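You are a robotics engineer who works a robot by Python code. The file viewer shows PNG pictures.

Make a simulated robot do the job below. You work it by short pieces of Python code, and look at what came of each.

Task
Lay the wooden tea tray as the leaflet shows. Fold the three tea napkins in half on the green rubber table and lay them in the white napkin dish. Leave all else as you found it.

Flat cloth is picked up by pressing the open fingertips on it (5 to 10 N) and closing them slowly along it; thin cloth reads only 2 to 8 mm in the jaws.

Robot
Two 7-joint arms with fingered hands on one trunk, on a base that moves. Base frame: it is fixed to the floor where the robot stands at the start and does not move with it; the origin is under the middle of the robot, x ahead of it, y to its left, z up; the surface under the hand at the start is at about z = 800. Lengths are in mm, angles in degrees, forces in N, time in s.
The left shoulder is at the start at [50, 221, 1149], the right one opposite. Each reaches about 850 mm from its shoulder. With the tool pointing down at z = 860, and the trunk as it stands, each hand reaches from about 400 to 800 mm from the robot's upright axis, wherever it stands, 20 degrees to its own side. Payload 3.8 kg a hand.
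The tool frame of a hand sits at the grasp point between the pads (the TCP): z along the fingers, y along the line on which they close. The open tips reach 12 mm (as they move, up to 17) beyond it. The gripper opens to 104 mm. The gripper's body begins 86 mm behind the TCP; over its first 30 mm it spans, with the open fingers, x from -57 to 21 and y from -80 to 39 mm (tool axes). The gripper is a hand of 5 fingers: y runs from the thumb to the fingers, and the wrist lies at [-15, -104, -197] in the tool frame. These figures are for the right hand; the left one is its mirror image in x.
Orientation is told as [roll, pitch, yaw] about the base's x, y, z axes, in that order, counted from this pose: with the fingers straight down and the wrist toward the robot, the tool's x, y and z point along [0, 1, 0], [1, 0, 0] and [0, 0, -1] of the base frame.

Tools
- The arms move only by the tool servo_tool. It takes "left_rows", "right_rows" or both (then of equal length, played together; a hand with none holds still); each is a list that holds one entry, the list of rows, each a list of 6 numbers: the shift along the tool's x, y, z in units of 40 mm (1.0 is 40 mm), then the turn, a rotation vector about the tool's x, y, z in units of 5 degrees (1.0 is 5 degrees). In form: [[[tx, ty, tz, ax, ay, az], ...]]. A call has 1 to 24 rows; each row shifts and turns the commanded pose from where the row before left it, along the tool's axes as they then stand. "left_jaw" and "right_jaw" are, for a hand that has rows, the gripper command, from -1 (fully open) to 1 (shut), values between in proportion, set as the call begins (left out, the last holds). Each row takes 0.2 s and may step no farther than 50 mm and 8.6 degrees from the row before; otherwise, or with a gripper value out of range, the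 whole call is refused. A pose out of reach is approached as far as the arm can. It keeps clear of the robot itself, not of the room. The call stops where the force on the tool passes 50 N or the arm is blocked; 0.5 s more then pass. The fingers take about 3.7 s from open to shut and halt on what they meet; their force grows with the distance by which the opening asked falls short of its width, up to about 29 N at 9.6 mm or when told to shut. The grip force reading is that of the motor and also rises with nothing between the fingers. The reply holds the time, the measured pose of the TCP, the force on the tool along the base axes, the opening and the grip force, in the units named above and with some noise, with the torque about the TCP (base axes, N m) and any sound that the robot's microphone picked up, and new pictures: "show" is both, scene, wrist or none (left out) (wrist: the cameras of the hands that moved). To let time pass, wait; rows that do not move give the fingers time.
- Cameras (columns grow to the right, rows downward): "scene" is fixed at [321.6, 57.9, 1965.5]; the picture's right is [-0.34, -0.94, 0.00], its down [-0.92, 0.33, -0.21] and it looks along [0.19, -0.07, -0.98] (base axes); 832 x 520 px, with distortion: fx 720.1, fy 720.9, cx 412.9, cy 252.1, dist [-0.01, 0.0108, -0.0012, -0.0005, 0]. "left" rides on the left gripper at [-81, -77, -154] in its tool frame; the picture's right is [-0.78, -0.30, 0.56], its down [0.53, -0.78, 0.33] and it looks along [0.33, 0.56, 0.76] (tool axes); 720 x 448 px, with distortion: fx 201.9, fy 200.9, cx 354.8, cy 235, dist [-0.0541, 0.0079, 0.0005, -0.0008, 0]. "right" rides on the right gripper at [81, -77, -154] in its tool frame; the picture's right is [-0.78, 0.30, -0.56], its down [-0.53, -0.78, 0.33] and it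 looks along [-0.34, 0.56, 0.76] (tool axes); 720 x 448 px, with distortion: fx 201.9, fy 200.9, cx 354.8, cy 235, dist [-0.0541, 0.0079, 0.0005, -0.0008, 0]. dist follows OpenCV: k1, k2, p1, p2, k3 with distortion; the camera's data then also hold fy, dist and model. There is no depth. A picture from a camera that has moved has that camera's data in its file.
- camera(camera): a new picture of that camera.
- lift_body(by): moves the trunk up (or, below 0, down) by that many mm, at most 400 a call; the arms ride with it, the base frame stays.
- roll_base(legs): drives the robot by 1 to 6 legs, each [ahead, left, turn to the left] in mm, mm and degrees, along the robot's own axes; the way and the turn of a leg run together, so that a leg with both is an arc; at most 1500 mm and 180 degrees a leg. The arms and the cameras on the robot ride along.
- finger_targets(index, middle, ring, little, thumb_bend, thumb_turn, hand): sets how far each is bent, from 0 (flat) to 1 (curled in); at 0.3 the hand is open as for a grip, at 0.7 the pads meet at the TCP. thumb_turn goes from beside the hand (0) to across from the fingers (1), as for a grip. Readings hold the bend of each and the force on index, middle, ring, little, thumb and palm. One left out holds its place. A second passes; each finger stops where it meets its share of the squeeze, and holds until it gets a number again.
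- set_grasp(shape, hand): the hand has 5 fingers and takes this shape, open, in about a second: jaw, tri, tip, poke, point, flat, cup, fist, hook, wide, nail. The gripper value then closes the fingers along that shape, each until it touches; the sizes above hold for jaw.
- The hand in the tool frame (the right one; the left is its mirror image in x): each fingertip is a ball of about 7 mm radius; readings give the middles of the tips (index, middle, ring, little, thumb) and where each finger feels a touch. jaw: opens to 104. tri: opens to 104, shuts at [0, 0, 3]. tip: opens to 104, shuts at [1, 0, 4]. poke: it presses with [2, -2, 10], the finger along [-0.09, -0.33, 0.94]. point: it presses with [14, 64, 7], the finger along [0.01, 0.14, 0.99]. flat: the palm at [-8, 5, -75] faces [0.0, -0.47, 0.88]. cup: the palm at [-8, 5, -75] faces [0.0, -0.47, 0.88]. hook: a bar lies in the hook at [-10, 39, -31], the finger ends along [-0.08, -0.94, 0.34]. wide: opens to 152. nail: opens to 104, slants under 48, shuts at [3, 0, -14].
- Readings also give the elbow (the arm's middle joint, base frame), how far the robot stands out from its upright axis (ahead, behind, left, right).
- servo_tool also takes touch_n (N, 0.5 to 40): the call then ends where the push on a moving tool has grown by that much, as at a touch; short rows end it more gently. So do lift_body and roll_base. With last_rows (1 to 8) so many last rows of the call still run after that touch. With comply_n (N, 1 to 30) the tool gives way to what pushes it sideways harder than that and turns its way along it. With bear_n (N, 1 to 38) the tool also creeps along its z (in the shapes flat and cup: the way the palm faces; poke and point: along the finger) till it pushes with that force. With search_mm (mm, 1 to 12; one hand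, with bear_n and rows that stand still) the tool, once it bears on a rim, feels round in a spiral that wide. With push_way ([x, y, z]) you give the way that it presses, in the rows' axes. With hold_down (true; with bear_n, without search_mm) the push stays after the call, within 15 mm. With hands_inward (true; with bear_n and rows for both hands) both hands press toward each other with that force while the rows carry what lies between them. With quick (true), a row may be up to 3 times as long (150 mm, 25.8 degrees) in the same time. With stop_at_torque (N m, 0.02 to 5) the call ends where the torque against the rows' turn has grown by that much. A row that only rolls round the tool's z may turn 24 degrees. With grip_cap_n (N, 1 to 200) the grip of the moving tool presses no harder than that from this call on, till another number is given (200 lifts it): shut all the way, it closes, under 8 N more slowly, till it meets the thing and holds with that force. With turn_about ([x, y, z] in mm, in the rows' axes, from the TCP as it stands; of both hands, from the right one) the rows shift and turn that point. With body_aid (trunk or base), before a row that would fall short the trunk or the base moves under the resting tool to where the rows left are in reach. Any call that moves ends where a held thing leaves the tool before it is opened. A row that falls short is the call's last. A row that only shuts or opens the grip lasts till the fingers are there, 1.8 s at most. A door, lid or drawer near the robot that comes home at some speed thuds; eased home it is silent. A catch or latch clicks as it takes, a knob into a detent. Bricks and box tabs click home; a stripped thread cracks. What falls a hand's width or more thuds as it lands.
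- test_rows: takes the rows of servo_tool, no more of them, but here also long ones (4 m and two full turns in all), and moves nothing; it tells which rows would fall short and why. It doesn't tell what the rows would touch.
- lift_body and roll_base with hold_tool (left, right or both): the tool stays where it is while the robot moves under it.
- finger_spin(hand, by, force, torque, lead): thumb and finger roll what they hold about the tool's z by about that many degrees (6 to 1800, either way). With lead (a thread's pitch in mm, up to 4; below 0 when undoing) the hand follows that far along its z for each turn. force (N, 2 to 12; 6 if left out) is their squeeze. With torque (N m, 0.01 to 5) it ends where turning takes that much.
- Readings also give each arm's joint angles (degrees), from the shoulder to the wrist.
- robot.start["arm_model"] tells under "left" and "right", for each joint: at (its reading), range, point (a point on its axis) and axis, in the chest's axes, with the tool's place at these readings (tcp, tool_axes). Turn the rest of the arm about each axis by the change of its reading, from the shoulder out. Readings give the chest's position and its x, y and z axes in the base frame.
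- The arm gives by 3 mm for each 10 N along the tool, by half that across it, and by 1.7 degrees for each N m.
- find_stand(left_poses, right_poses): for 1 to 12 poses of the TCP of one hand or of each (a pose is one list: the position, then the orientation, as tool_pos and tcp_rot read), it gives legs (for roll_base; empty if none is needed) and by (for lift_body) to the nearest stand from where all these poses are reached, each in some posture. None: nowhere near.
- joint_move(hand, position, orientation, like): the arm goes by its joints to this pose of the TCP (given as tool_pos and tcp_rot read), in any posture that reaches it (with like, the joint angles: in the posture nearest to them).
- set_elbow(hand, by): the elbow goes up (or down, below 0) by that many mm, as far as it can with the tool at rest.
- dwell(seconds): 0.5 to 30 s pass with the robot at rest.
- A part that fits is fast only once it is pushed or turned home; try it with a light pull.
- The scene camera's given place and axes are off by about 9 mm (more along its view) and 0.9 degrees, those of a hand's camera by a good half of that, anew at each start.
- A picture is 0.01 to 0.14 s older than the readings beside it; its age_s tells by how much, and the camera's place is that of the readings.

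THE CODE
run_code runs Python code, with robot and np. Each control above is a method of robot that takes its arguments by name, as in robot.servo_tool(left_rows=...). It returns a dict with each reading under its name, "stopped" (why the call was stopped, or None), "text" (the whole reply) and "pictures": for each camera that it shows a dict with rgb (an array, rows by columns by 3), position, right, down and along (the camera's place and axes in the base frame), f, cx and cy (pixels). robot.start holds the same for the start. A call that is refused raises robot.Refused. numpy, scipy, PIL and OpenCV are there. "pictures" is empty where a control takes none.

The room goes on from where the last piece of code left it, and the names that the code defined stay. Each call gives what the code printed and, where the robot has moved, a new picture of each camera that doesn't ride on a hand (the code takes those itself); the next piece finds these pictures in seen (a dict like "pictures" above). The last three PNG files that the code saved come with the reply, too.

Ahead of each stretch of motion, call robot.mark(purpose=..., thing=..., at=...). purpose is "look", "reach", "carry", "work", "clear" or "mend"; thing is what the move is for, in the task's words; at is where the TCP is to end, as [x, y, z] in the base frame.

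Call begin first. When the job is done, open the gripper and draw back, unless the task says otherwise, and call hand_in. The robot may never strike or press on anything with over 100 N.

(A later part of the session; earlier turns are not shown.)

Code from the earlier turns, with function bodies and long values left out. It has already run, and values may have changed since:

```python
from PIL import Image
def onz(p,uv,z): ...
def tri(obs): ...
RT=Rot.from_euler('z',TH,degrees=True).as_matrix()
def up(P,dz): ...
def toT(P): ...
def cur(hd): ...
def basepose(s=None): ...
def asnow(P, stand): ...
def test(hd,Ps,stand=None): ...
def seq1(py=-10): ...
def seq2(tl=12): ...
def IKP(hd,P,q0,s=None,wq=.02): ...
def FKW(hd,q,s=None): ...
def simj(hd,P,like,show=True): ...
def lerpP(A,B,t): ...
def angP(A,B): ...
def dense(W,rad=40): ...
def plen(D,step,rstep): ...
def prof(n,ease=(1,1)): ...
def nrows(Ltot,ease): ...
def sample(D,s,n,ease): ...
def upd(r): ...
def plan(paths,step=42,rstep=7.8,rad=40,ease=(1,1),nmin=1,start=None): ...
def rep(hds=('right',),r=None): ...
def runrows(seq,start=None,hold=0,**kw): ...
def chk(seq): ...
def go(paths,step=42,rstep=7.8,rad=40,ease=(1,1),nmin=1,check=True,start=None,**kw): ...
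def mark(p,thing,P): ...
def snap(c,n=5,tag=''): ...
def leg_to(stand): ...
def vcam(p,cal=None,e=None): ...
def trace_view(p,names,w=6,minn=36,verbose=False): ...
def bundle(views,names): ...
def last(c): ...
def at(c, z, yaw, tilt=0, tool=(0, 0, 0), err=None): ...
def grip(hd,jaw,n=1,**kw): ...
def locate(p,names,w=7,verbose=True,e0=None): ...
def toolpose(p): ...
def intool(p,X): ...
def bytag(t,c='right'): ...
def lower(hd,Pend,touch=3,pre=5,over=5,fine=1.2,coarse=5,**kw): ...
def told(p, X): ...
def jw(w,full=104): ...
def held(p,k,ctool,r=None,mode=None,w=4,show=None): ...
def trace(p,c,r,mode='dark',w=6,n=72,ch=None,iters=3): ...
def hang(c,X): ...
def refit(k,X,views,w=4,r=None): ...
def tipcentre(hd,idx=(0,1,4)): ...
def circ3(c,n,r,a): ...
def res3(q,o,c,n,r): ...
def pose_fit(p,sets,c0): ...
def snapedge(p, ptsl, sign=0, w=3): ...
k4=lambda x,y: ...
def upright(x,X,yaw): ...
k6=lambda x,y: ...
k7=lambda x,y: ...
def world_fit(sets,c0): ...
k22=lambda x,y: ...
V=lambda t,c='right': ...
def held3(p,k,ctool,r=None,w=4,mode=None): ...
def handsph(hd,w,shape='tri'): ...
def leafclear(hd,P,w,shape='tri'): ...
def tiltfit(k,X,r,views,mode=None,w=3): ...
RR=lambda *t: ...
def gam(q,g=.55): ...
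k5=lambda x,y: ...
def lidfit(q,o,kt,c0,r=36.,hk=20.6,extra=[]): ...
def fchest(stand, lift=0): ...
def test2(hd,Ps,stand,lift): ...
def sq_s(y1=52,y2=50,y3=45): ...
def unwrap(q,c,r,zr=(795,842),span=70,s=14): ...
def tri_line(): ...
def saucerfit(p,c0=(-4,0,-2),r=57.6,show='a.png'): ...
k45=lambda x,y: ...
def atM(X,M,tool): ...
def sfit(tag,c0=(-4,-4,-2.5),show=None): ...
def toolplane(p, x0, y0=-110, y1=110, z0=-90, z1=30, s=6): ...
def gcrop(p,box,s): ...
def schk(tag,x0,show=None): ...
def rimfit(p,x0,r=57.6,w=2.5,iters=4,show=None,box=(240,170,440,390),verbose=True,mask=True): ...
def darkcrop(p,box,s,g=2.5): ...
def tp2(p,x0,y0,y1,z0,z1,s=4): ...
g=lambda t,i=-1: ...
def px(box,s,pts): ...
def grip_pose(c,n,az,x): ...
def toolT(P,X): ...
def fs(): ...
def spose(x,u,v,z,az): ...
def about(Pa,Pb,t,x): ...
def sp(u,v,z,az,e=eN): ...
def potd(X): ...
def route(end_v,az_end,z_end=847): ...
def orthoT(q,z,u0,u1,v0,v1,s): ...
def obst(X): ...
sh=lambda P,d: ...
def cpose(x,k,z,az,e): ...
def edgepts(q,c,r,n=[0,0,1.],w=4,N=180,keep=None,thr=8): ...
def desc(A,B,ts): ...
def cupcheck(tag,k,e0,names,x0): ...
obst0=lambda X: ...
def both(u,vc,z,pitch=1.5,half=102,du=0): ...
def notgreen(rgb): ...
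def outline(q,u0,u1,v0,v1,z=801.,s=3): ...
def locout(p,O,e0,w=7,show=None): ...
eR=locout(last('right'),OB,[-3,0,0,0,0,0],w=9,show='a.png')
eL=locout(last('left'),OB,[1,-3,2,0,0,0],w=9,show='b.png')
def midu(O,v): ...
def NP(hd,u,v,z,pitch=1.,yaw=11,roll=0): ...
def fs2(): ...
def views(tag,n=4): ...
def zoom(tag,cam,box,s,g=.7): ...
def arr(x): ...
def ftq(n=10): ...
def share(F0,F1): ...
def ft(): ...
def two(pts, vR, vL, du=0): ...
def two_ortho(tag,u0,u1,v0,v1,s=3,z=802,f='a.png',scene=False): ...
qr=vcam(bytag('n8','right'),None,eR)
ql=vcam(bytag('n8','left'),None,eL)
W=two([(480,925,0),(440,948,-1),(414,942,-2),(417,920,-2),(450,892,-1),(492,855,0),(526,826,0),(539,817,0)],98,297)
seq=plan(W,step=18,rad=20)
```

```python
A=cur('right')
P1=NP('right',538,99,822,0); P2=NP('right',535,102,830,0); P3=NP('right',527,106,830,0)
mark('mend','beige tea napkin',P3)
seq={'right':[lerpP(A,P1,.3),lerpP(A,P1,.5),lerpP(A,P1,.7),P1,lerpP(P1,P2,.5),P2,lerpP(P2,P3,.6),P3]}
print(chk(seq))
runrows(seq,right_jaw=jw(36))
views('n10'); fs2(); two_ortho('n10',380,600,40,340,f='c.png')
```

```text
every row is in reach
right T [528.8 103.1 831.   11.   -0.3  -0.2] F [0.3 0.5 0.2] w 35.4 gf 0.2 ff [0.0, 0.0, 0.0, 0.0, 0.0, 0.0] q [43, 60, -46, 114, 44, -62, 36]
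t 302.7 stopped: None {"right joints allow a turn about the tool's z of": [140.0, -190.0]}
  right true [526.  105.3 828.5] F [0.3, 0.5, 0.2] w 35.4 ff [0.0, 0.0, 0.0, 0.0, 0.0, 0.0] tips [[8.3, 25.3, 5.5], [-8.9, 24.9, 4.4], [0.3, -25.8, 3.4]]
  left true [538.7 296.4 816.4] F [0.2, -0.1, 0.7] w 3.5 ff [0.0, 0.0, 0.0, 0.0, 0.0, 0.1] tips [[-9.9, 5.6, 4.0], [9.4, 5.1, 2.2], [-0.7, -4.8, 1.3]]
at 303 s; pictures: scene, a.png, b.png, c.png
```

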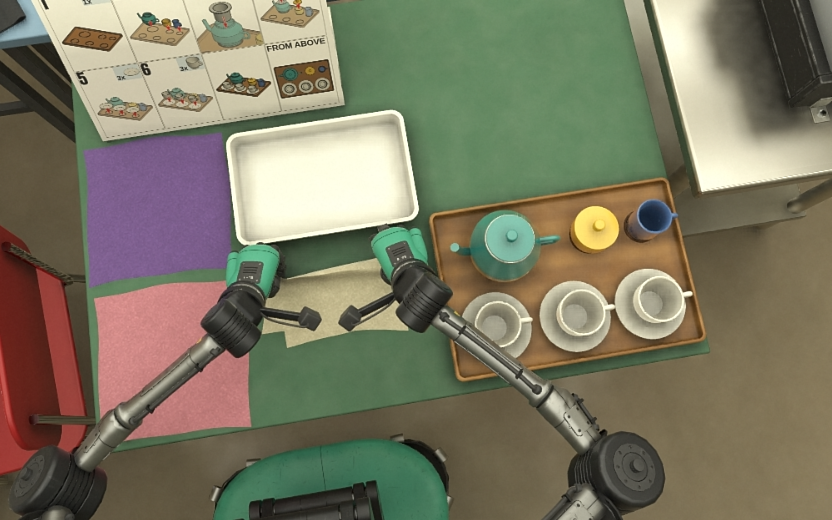

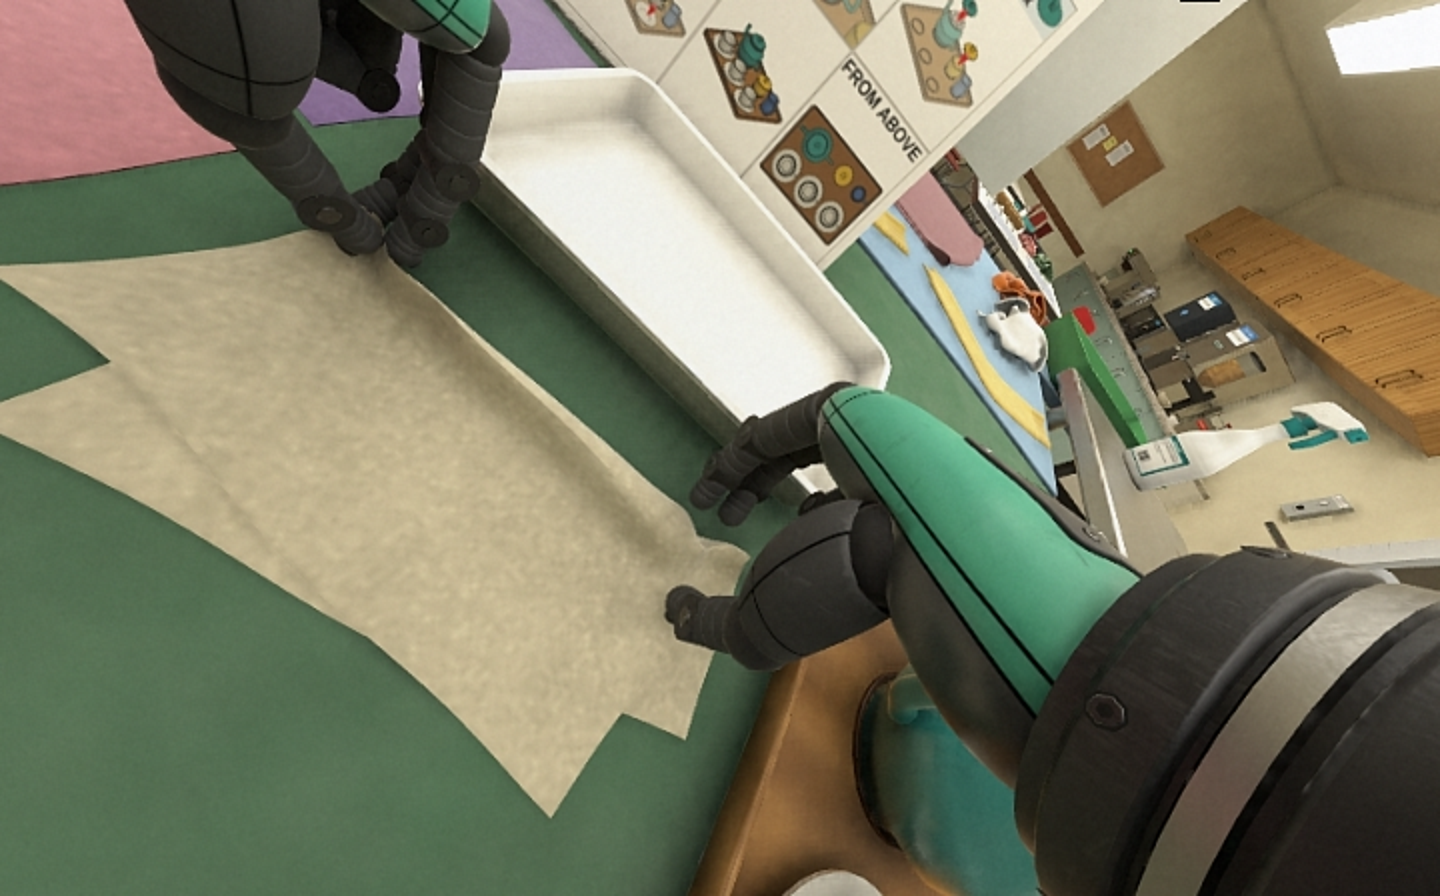

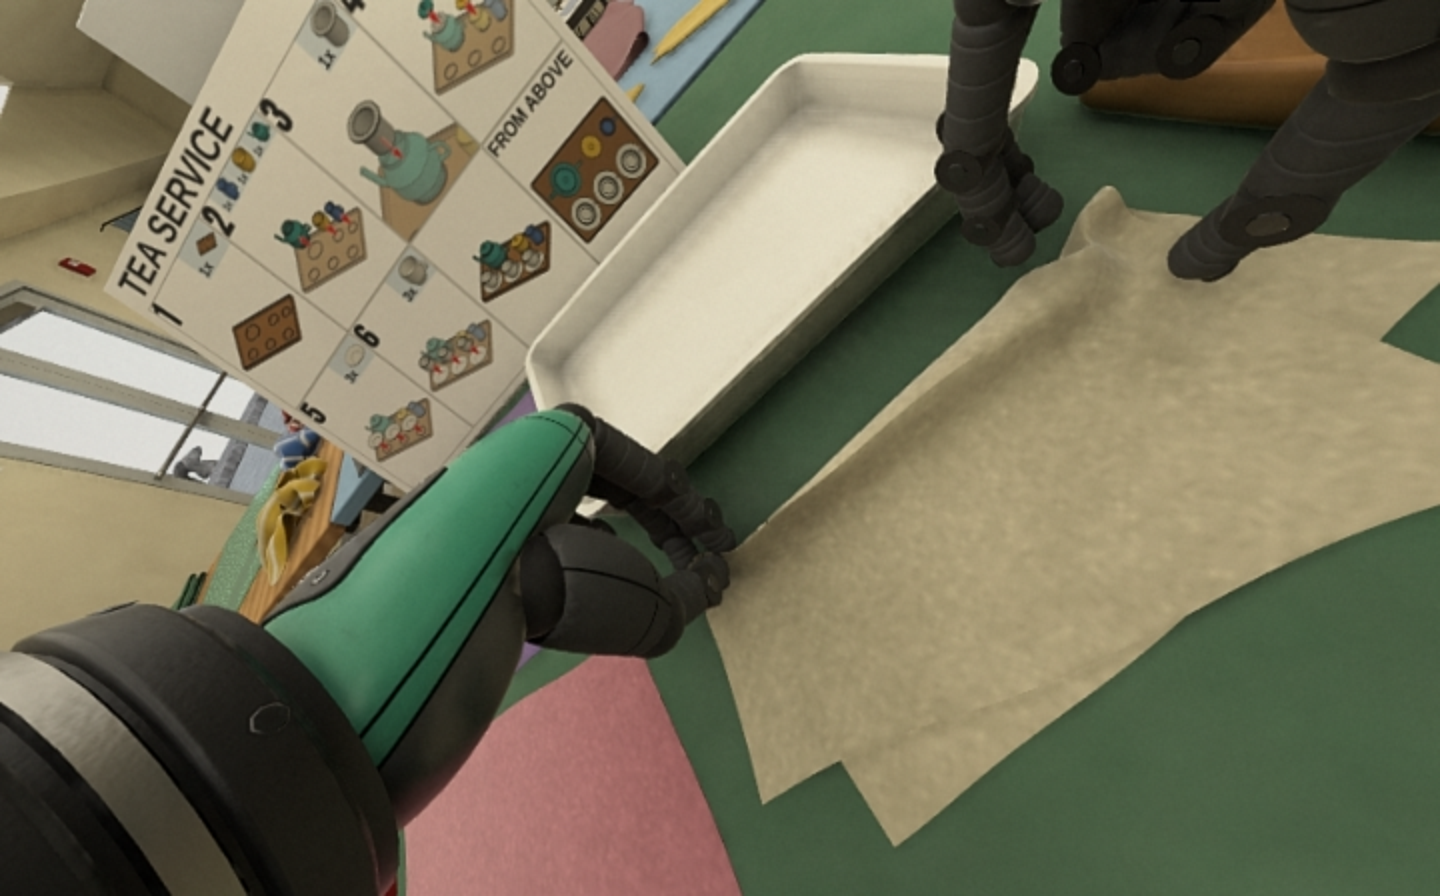

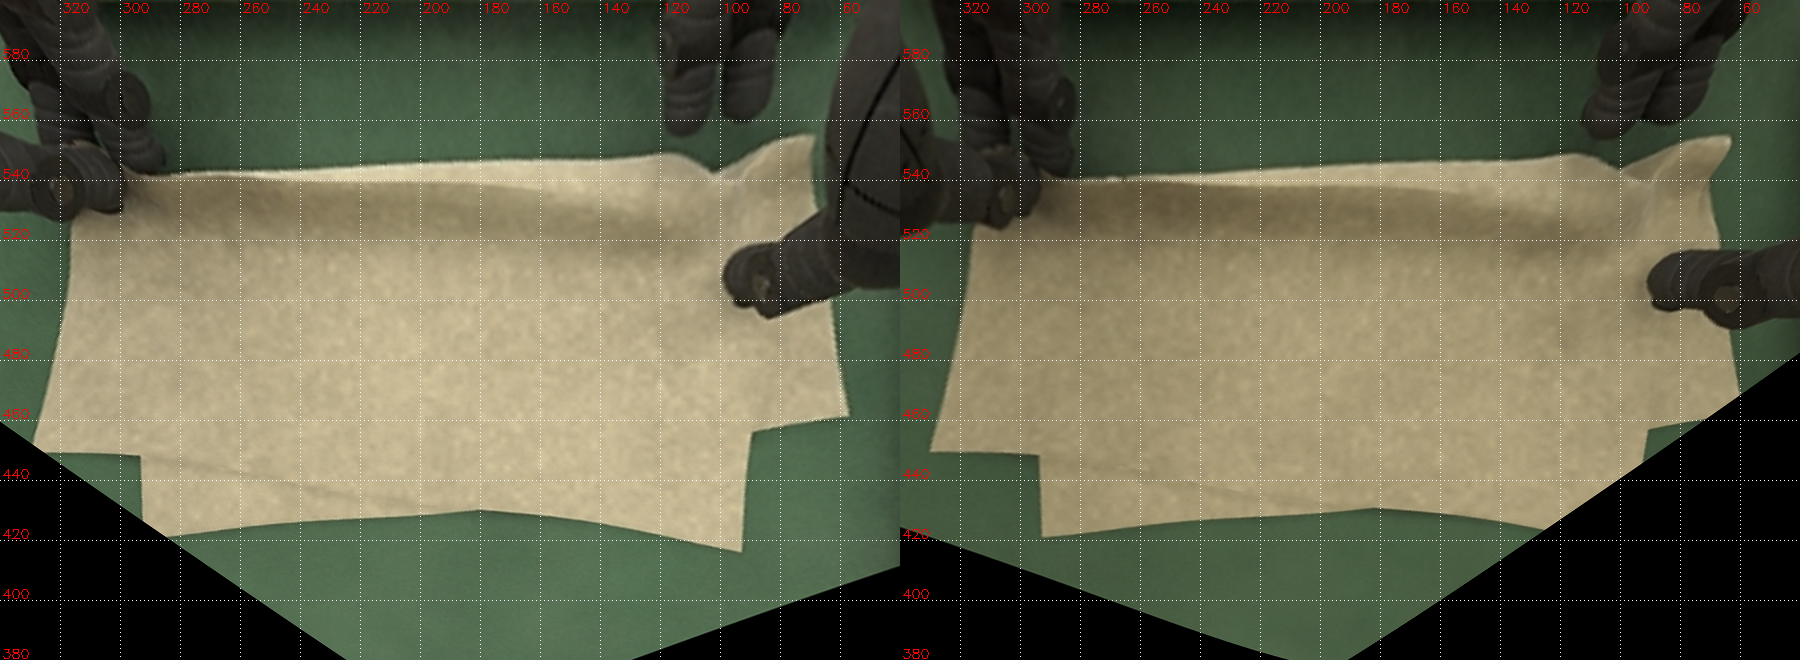

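```python
P=NP('right',526,107,820,-.6)
mark('mend','beige tea napkin',up(P,-7))
go({'right':[P]},step=6)
F0=ft()
r=upd(robot.servo_tool(right_rows=[[[0]*6]*5],bear_n=7)); rep(['right'],r)
share({'right':F0['right']},ft()); fs2(); views('n11')
```

```text
right T [529.  105.5 822.2  11.1  -0.3  -0.2] F [0.3 0.5 0.2] w 35.4 gf 0.1 ff [0.0, 0.1, 0.0, 0.0, 0.0, 0.0] q [42, 60, -47, 113, 43, -61, 36]
t 303.9 stopped: None {"right joints allow a turn about the tool's z of": [140.0, -190.0]}
right T [528.5 105.4 813.6  11.   -0.3  -0.1] F [-0.2  1.   6.8] w 37.4 gf 0.1 ff [0.1, 0.3, 0.1, 0.0, 0.1, 0.1] q [41, 59, -47, 112, 42, -60, 36]
t 305.2 stopped: None {'left_mean force': [0.14, -0.13, 0.62], 'right_mean force': [0.31, 0.62, 2.31], 'right_touch': [None, [-13.4, 24.1, 12.6], None, None, None], "right joints allow a turn about the tool's z of": [80.0, -190.0]}
right F tool [ 0.5 -0.5 -6.6] contact x,y 1.3 -29.5 T [528.5 105.4 813.6  11.   -0.3  -0.1] tips [[9.3, 25.9, 3.1], [-8.9, 24.9, 4.4], [0.3, -25.8, 3.4]]
  right true [525.7 107.6 811.1] F [-0.2, 1.0, 6.8] w 37.4 ff [0.1, 0.3, 0.1, 0.0, 0.1, 0.1] tips [[9.3, 25.9, 3.1], [-8.9, 24.9, 4.4], [0.3, -25.8, 3.4]]
  left true [538.3 296.6 816.6] F [0.3, -0.1, 0.9] w 3.5 ff [0.1, 0.0, 0.0, 0.0, 0.1, 0.0] tips [[-9.9, 5.6, 4.0], [9.4, 5.1, 2.2], [-0.7, -4.8, 1.3]]
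at 305 s; pictures: scene, a.png, b.png
```

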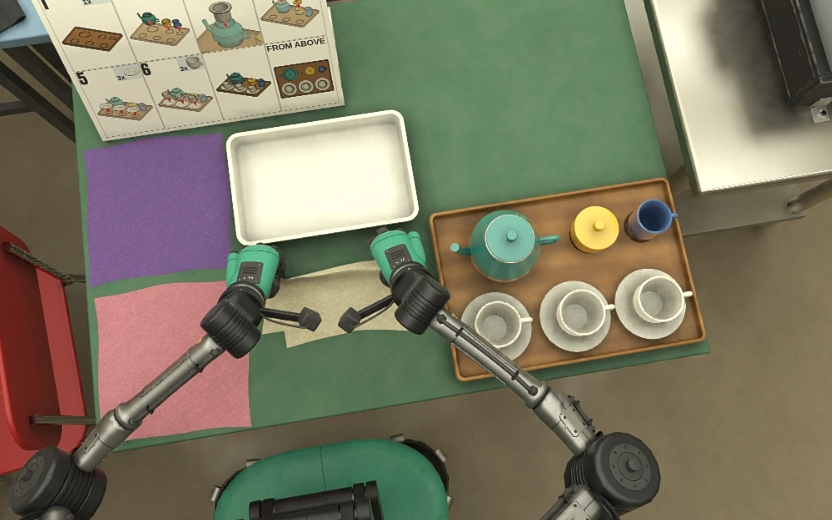

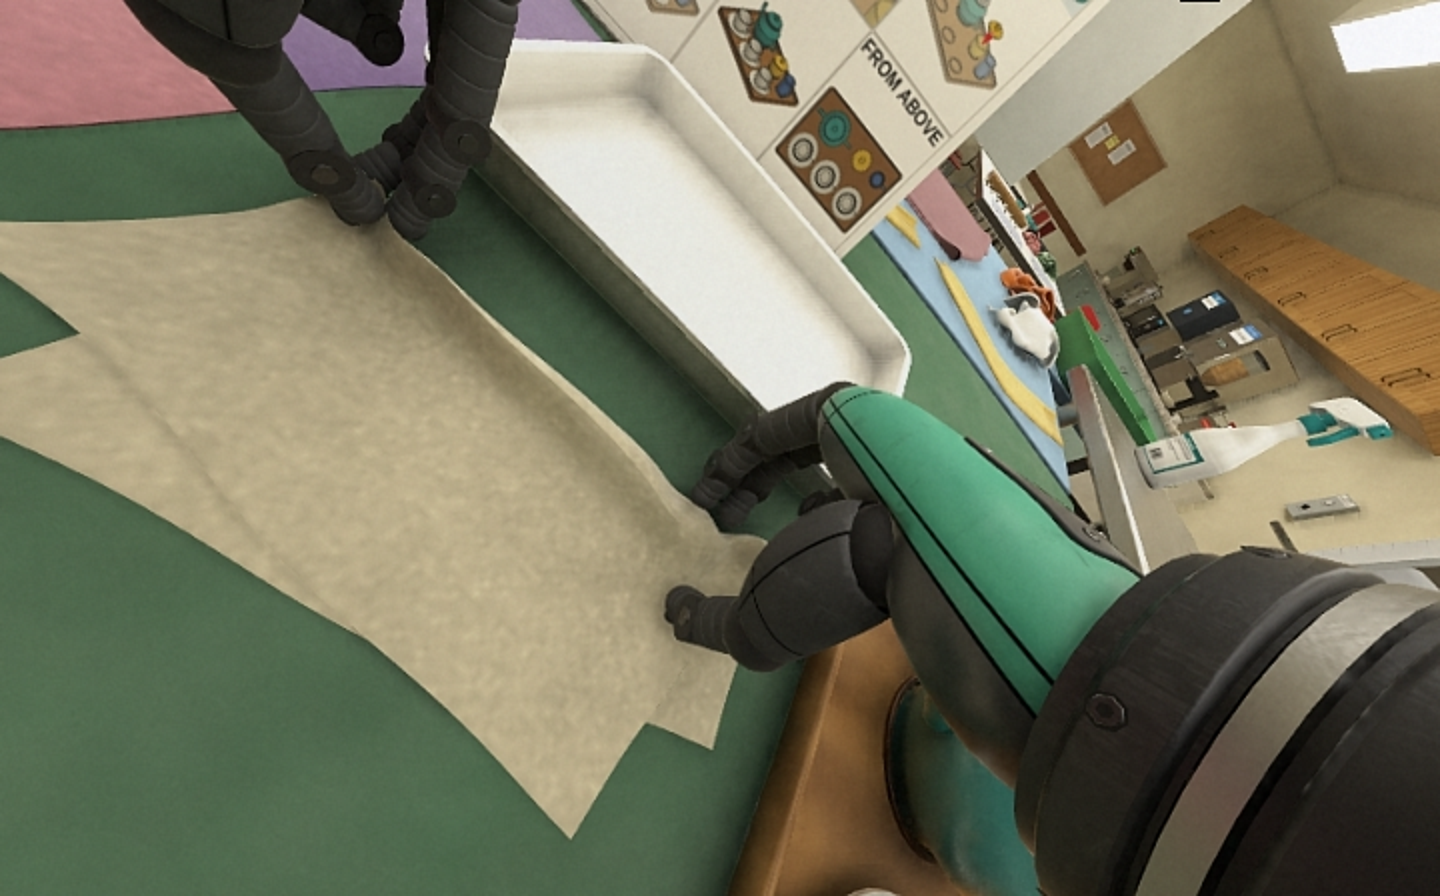

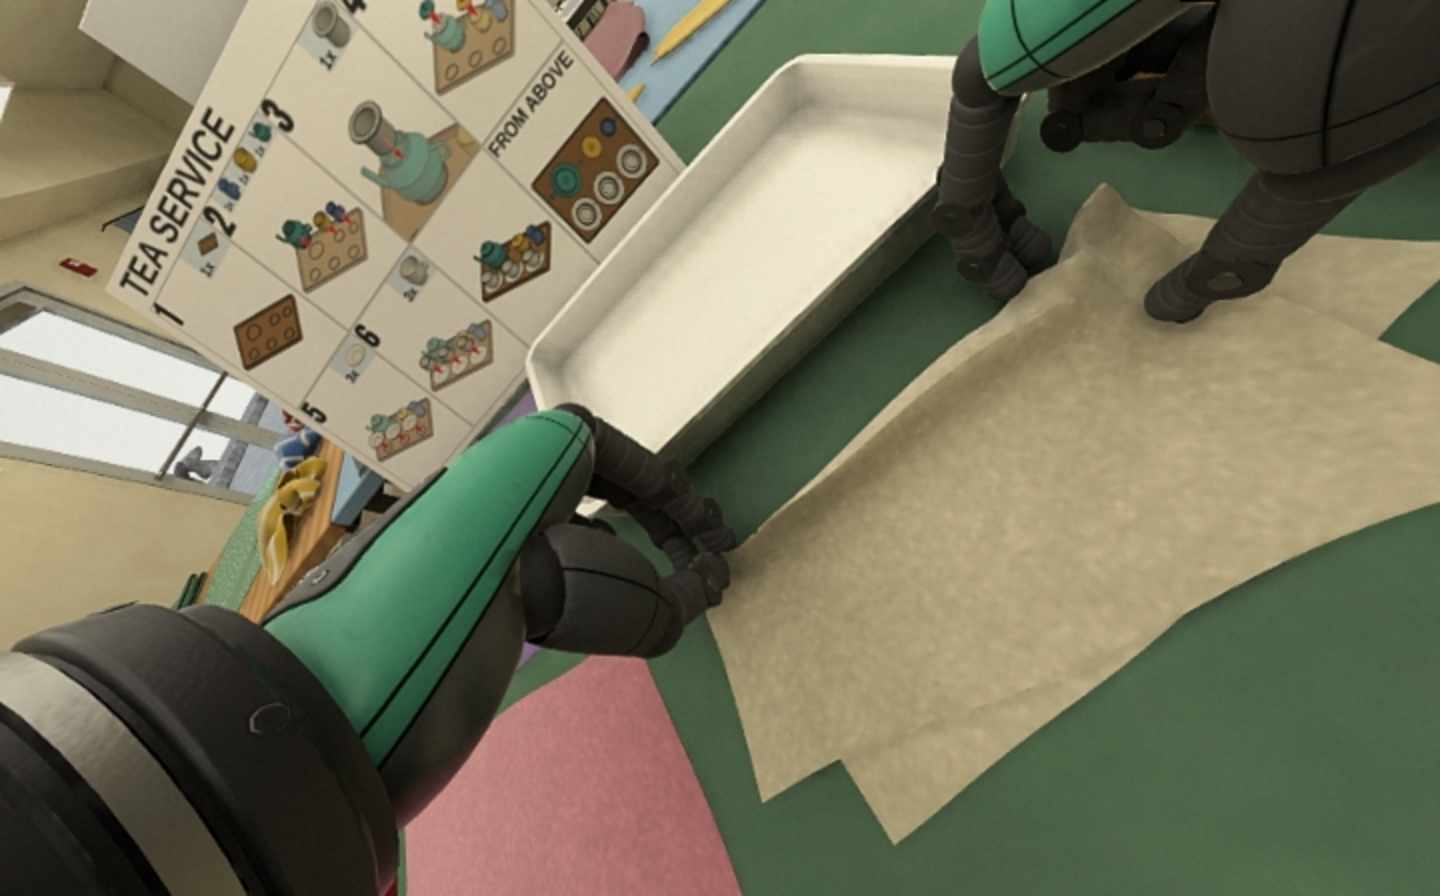

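```python
r=upd(robot.servo_tool(right_rows=[[[0,0,-1.2/40,0,0,0],[0]*6]],bear_n=3)); rep(['right'],r)
r=upd(robot.servo_tool(right_rows=[[[0,2.5/40,0,0,0,0]]*4],right_jaw=jw(17),bear_n=3)); rep(['right'],r)
share({'right':F0['right']},ft()); fs2(); views('n12'); two_ortho('n12',380,600,40,340,f='c.png')
```

```text
right T [528.3 105.4 813.8  11.   -0.5  -0.1] F [0.  1.3 2.7] w 37.3 gf 0.1 ff [0.1, 0.1, 0.1, 0.0, 0.0, 0.1] q [41, 59, -47, 112, 42, -60, 36]
t 305.7 stopped: None {"right joints allow a turn about the tool's z of": [140.0, -190.0]}
right T [538.3 106.8 813.2  11.1  -0.4  -0.2] F [-0.5  0.6  1.3] w 17.6 gf 6.7 ff [0.1, 0.0, 0.1, 0.0, 0.0, 0.0] q [42, 58, -48, 110, 42, -60, 35]
t 307.1 stopped: None {"right joints allow a turn about the tool's z of": [80.0, -190.0]}
right F tool [ 0.1 -0.8 -1.1] contact x,y 26.2 17.0 T [538.3 106.8 813.2  11.1  -0.4  -0.2] tips [[7.0, 9.4, 2.2], [-8.6, 10.1, 1.1], [0.3, -6.9, 0.4]]
  right true [535.6 109.  810.7] F [-0.5, 0.6, 1.3] w 17.6 ff [0.1, 0.0, 0.1, 0.0, 0.0, 0.0] tips [[7.0, 9.4, 2.2], [-8.6, 10.1, 1.1], [0.3, -6.9, 0.4]]
  left true [538.7 296.5 816.4] F [0.3, -0.1, 0.6] w 3.5 ff [0.0, 0.0, 0.0, 0.0, 0.0, 0.1] tips [[-9.9, 5.6, 4.0], [9.4, 5.1, 2.2], [-0.7, -4.8, 1.3]]
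at 307 s; pictures: scene, a.png, b.png, c.png
```

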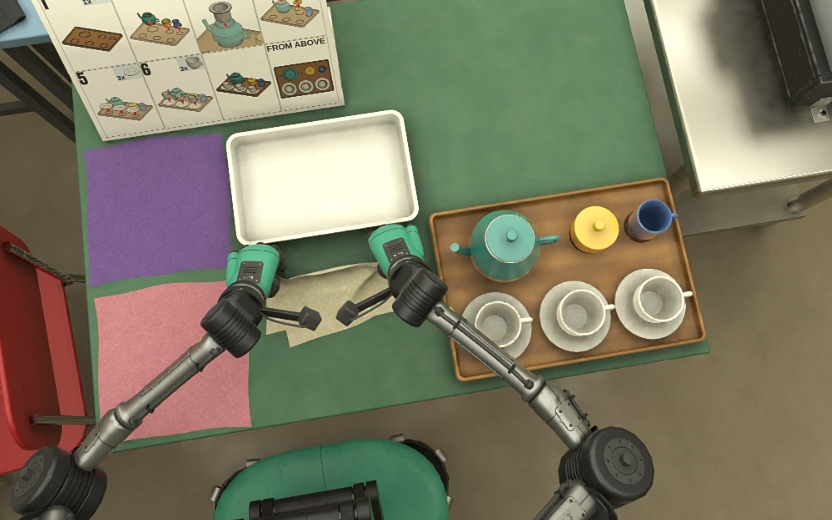

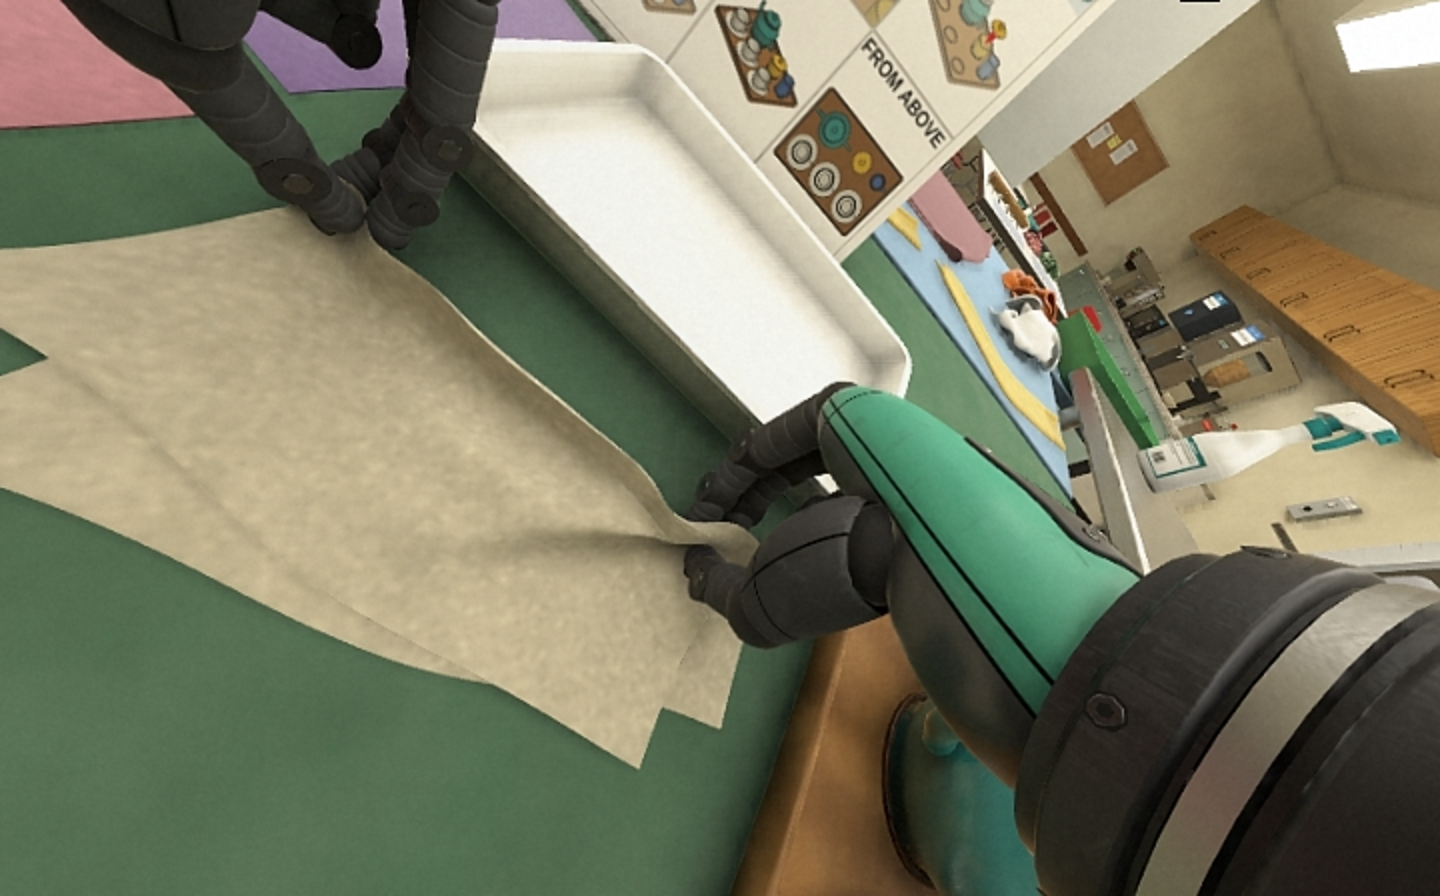

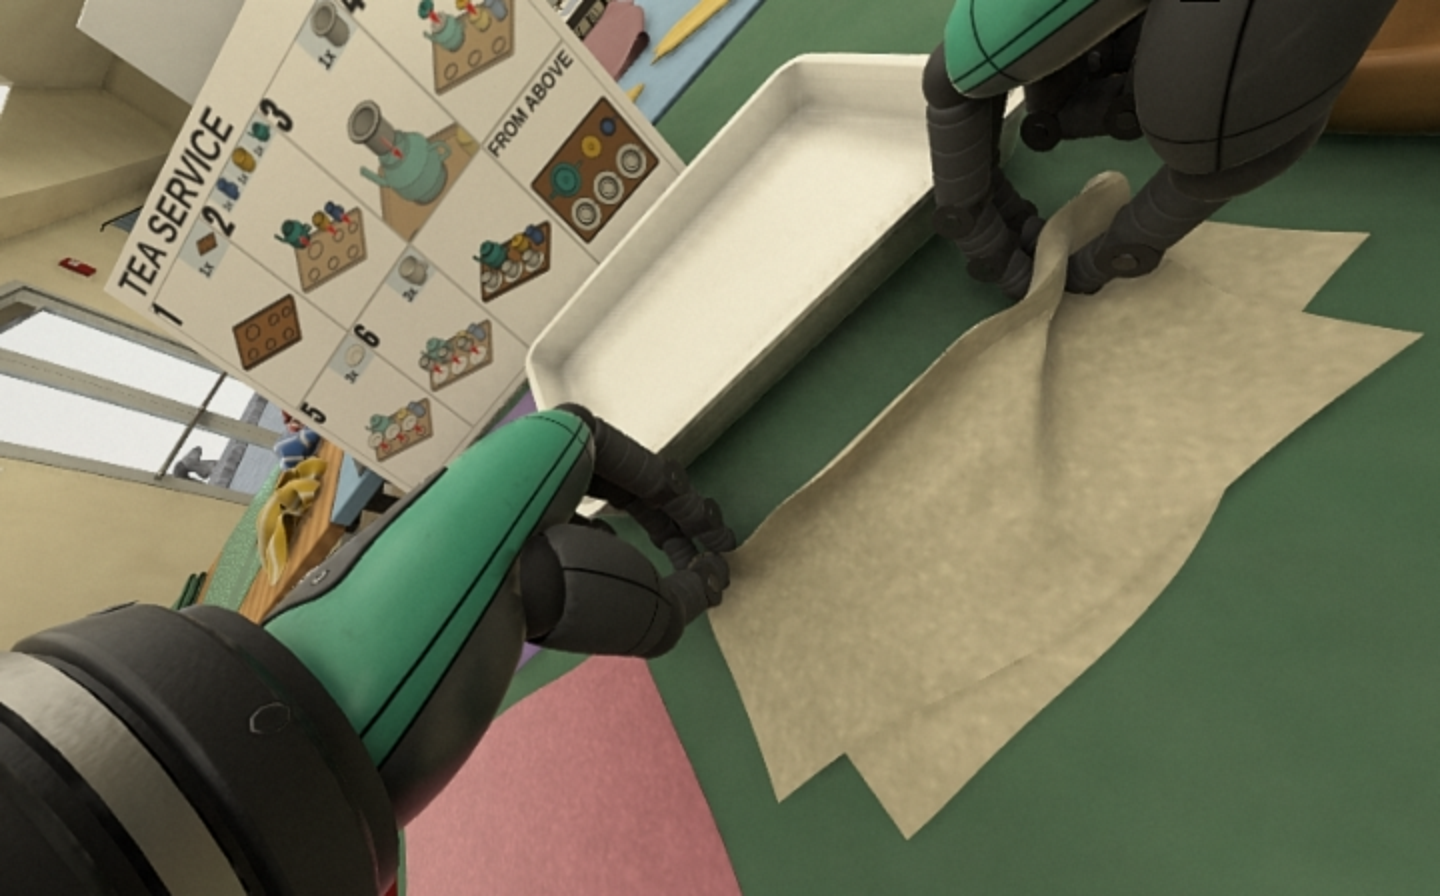

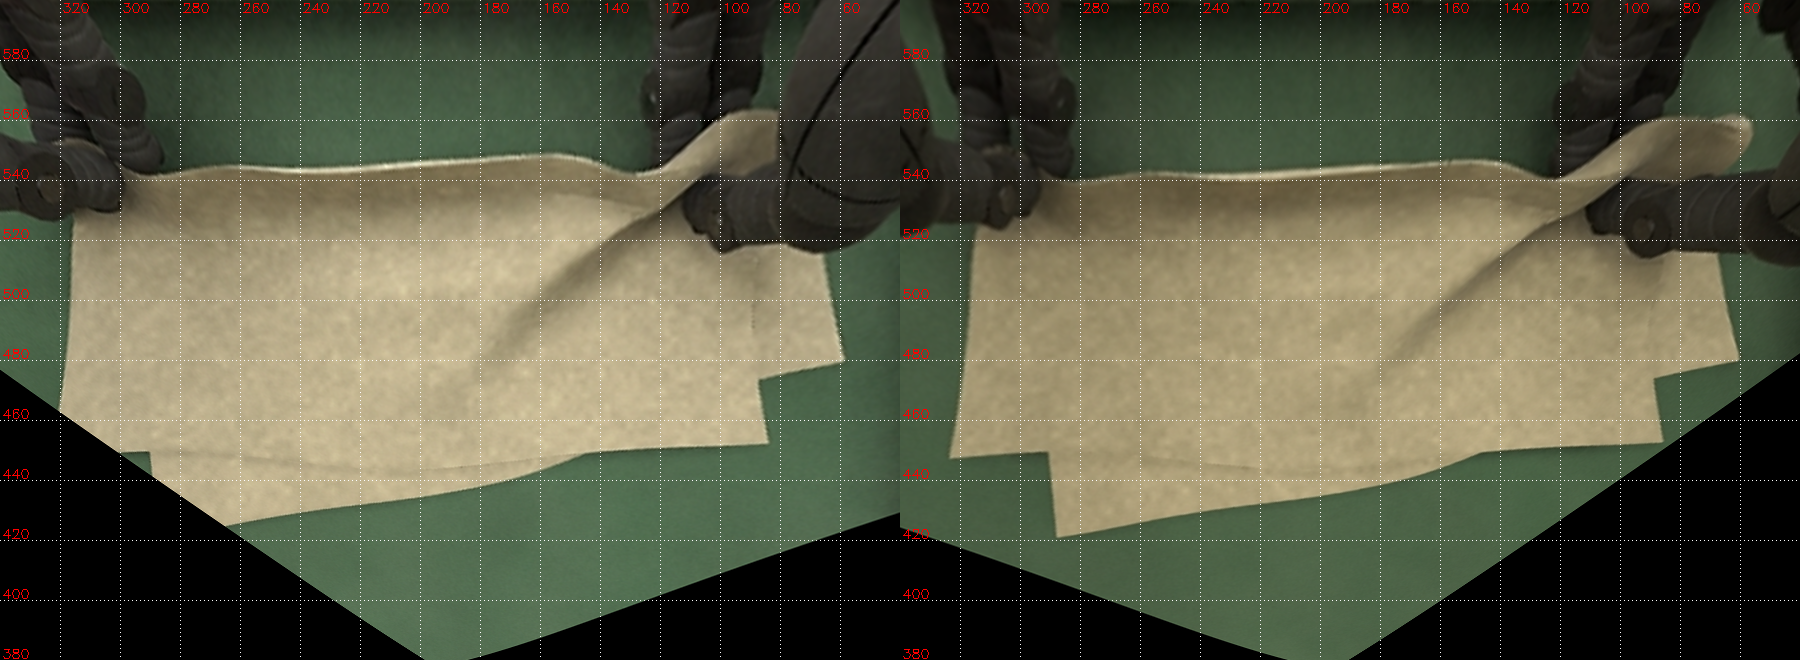

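```python
grip('right',1,n=2,grip_cap_n=12)
P=NP('right',542,108,846,0)
mark('mend','beige tea napkin',P)
go({'right':[P]},step=10)
fs2(); views('n13'); two_ortho('n13',380,600,40,340,f='c.png')
```

```text
right T [538.2 106.5 814.4  11.1  -0.3  -0.1] F [-0.6  0.8  2.9] w 9.3 gf 12.5 ff [0.0, 0.1, 0.1, 0.1, 0.0, 0.0] q [42, 58, -48, 110, 42, -61, 35]
t 308.0 stopped: None {'left_mean force': [0.23, -0.14, 0.72], 'right_mean force': [-0.24, 0.84, 1.91], "right joints allow a turn about the tool's z of": [80.0, -190.0]}
 tips [[8.4, 9.1, 3.0], [-7.4, 8.0, 2.7], [-24.8, -4.9, -64.7], [-36.5, -5.7, -69.6], [0.9, -6.9, 0.9]]
right T [545.1 106.7 847.3  10.5  -0.1   0.3] F [ 0.3  1.6 -0.2] w 5.9 gf 11.6 ff [0.0, 0.0, 0.0, 0.1, 0.0, 0.0] q [45, 58, -46, 111, 46, -64, 35]
t 309.7 stopped: None {"right joints allow a turn about the tool's z of": [140.0, -190.0]}
  right true [542.4 108.9 844.8] F [0.3, 1.6, -0.2] w 5.9 ff [0.0, 0.0, 0.0, 0.1, 0.0, 0.0] tips [[8.3, 7.7, 3.1], [-9.6, 6.9, 2.3], [0.9, -7.6, 1.1]]
  left true [538.8 296.2 816.3] F [0.1, -1.1, 0.5] w 3.5 ff [0.0, 0.0, 0.0, 0.1, 0.0, 0.0] tips [[-9.9, 5.6, 4.0], [9.4, 5.1, 2.2], [-0.7, -4.8, 1.3]]
at 310 s; pictures: scene, a.png, b.png, c.png
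```

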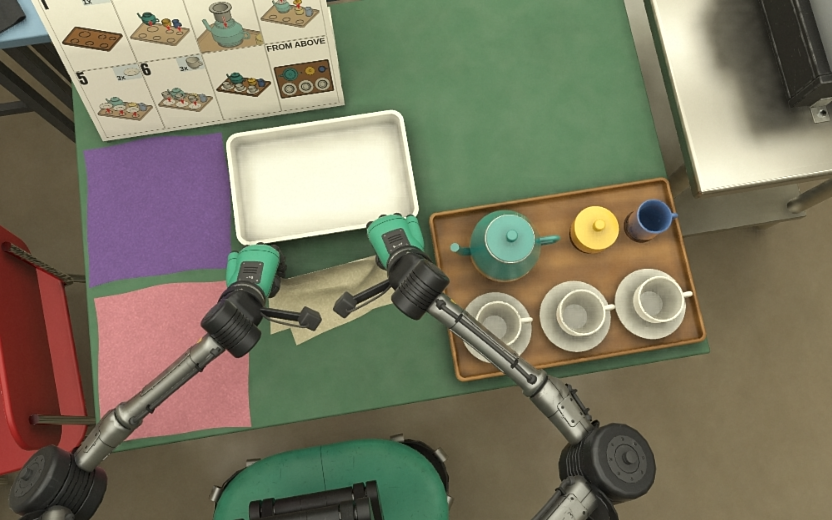

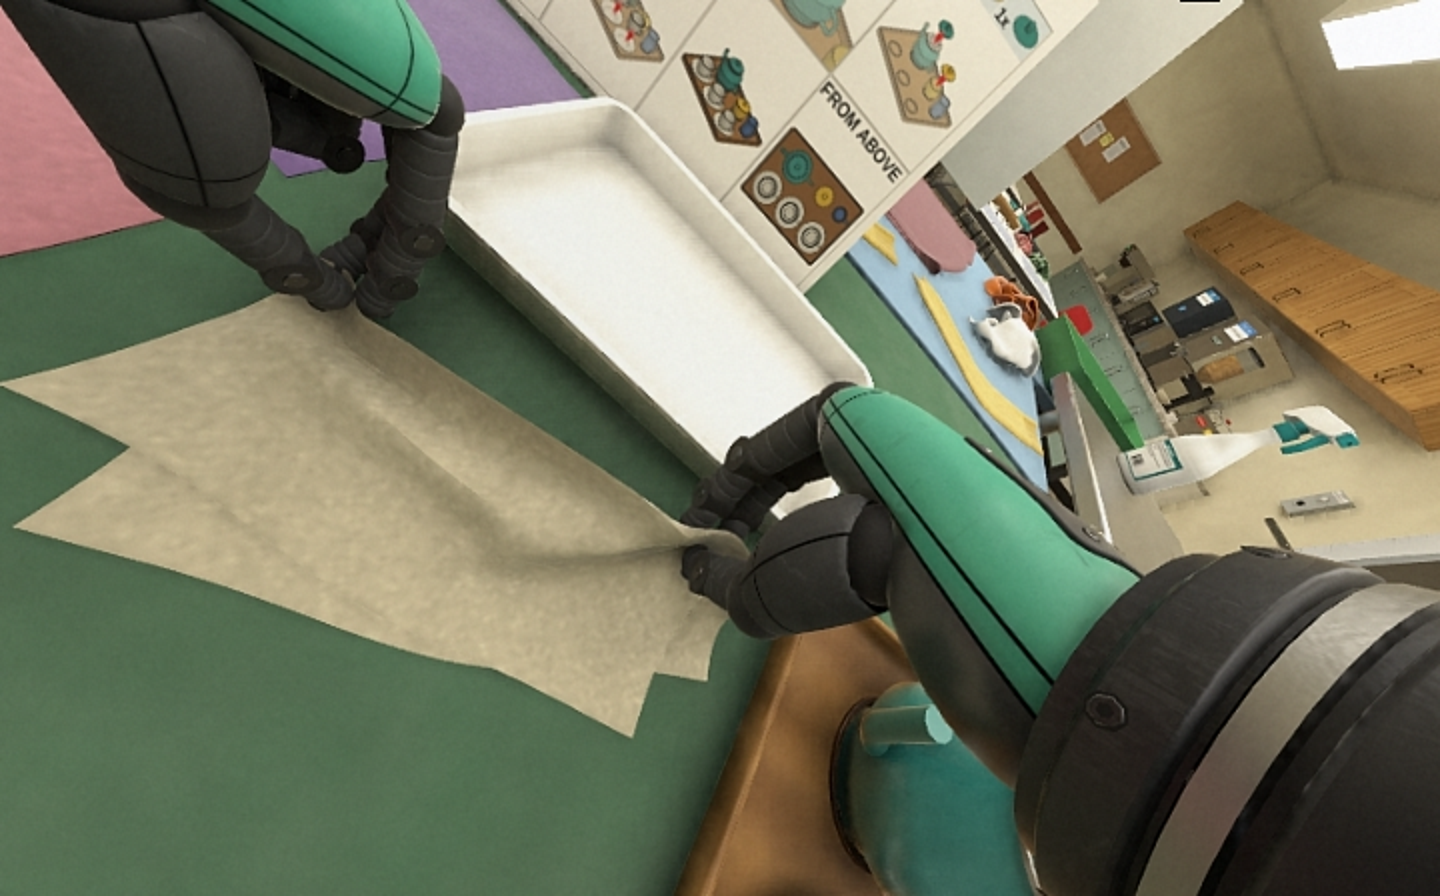

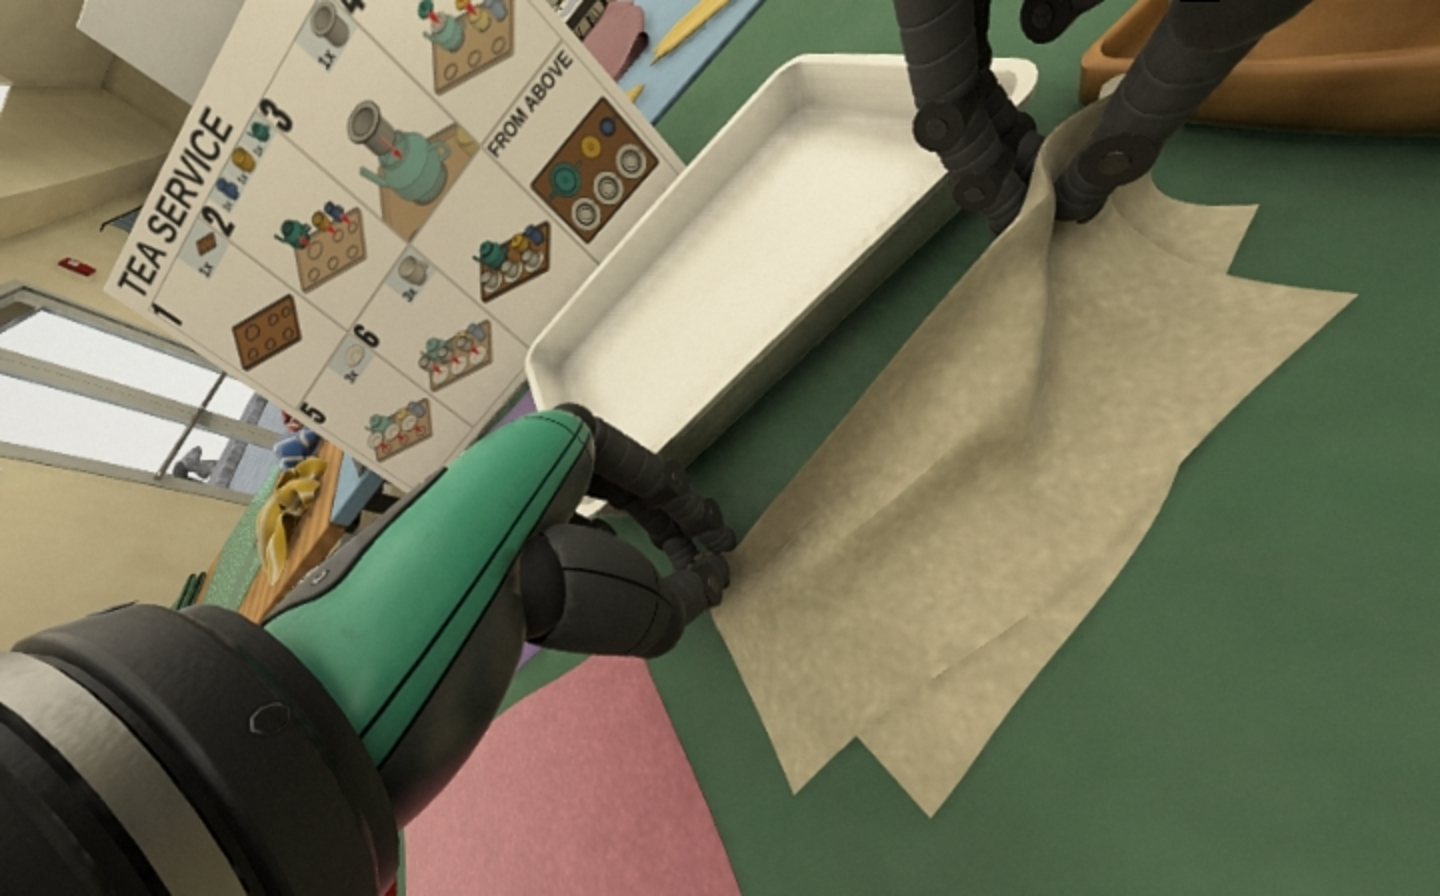

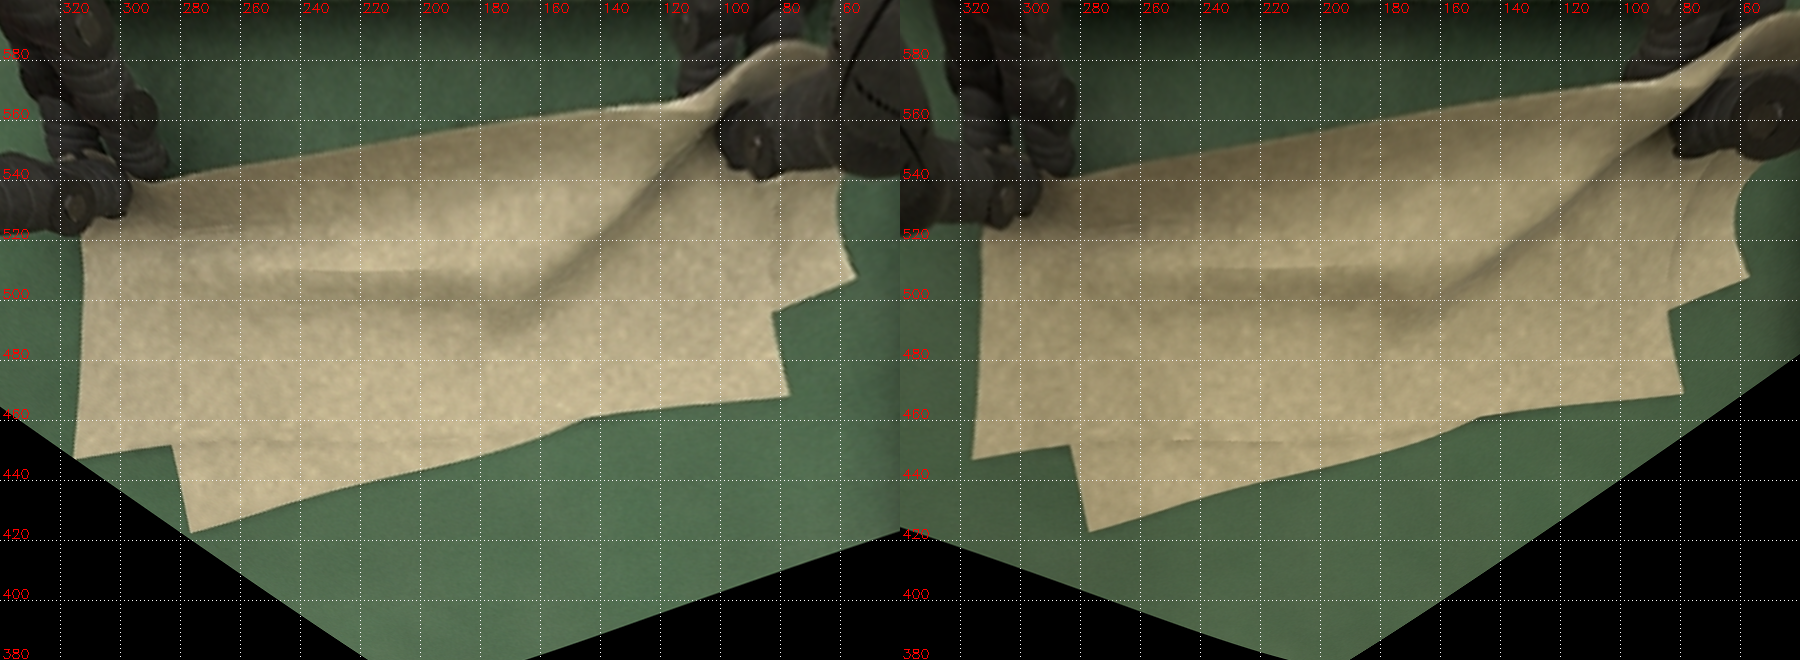

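```python
def tipP(hd,u,v,z,tip,pitch=0,yaw=11,roll=0):
    P=NP(hd,u,v,z,pitch,yaw,roll); return (P[0]-P[1]@np.array(tip,float),P[1])
TH=[0,-21.5,3]
AL=cur('left'); AR=cur('right')
L1=NP('left',538.5,296.5,819,0); L2=NP('left',535,297,830,1); L3=tipP('left',480,302,826,TH,6); L4=tipP('left',463,302,820,TH,8); L5=tipP('left',463,302,811,TH,8)
R1=NP('right',546,108,822,0,yaw=24)
Ls=[lerpP(AL,L1,.3),lerpP(AL,L1,.6),L1,lerpP(L1,L2,.4),L2,lerpP(L2,L3,.35),lerpP(L2,L3,.7),L3,lerpP(L3,L4,.6),L4,lerpP(L4,L5,.6),L5]
Rs=[lerpP(AR,R1,t) for t in [.08,.2,.35,.5,.65,.8,.92,1,1,1,1,1]]
seq={'right':Rs,'left':Ls}; print(chk(seq))
mark('mend','beige tea napkin',L5)
runrows(seq,left_jaw=jw(28))
fs2(); views('n14'); two_ortho('n14',380,600,40,340,f='c.png')
```

```text
every row is in reach
right T [548.8 104.9 824.3  24.1  -0.   -0.2] F [0.5 0.6 0.2] w 5.8 gf 11.9 ff [0.0, 0.0, 0.0, 0.1, 0.1, 0.0] q [45, 58, -47, 106, 55, -56, 15]
left T [481.1 298.3 818.3 -11.    8.1   0.1] F [0.  0.3 0. ] w 28.0 gf 0.1 ff [0.0, 0.0, 0.0, 0.0, 0.0, 0.0] q [43, 22, -63, 113, 4, -82, 57]
t 312.6 stopped: None {"left joints allow a turn about the tool's z of": [230.0, -60.0], "right joints allow a turn about the tool's z of": [160.0, -170.0]}
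  right true [546.  107.1 821.8] F [0.5, 0.6, 0.2] w 5.8 ff [0.0, 0.0, 0.0, 0.1, 0.1, 0.0] tips [[7.8, 7.4, 2.6], [-9.6, 6.9, 2.3], [0.7, -7.0, 2.4]]
  left true [483.7 298.  817.2] F [0.0, 0.3, 0.0] w 28.0 ff [0.0, 0.0, 0.0, 0.0, 0.0, 0.0] tips [[-8.9, 21.0, 4.3], [7.6, 21.2, 4.3], [-0.4, -21.9, 3.1]]
at 313 s; pictures: scene, a.png, b.png, c.png
```

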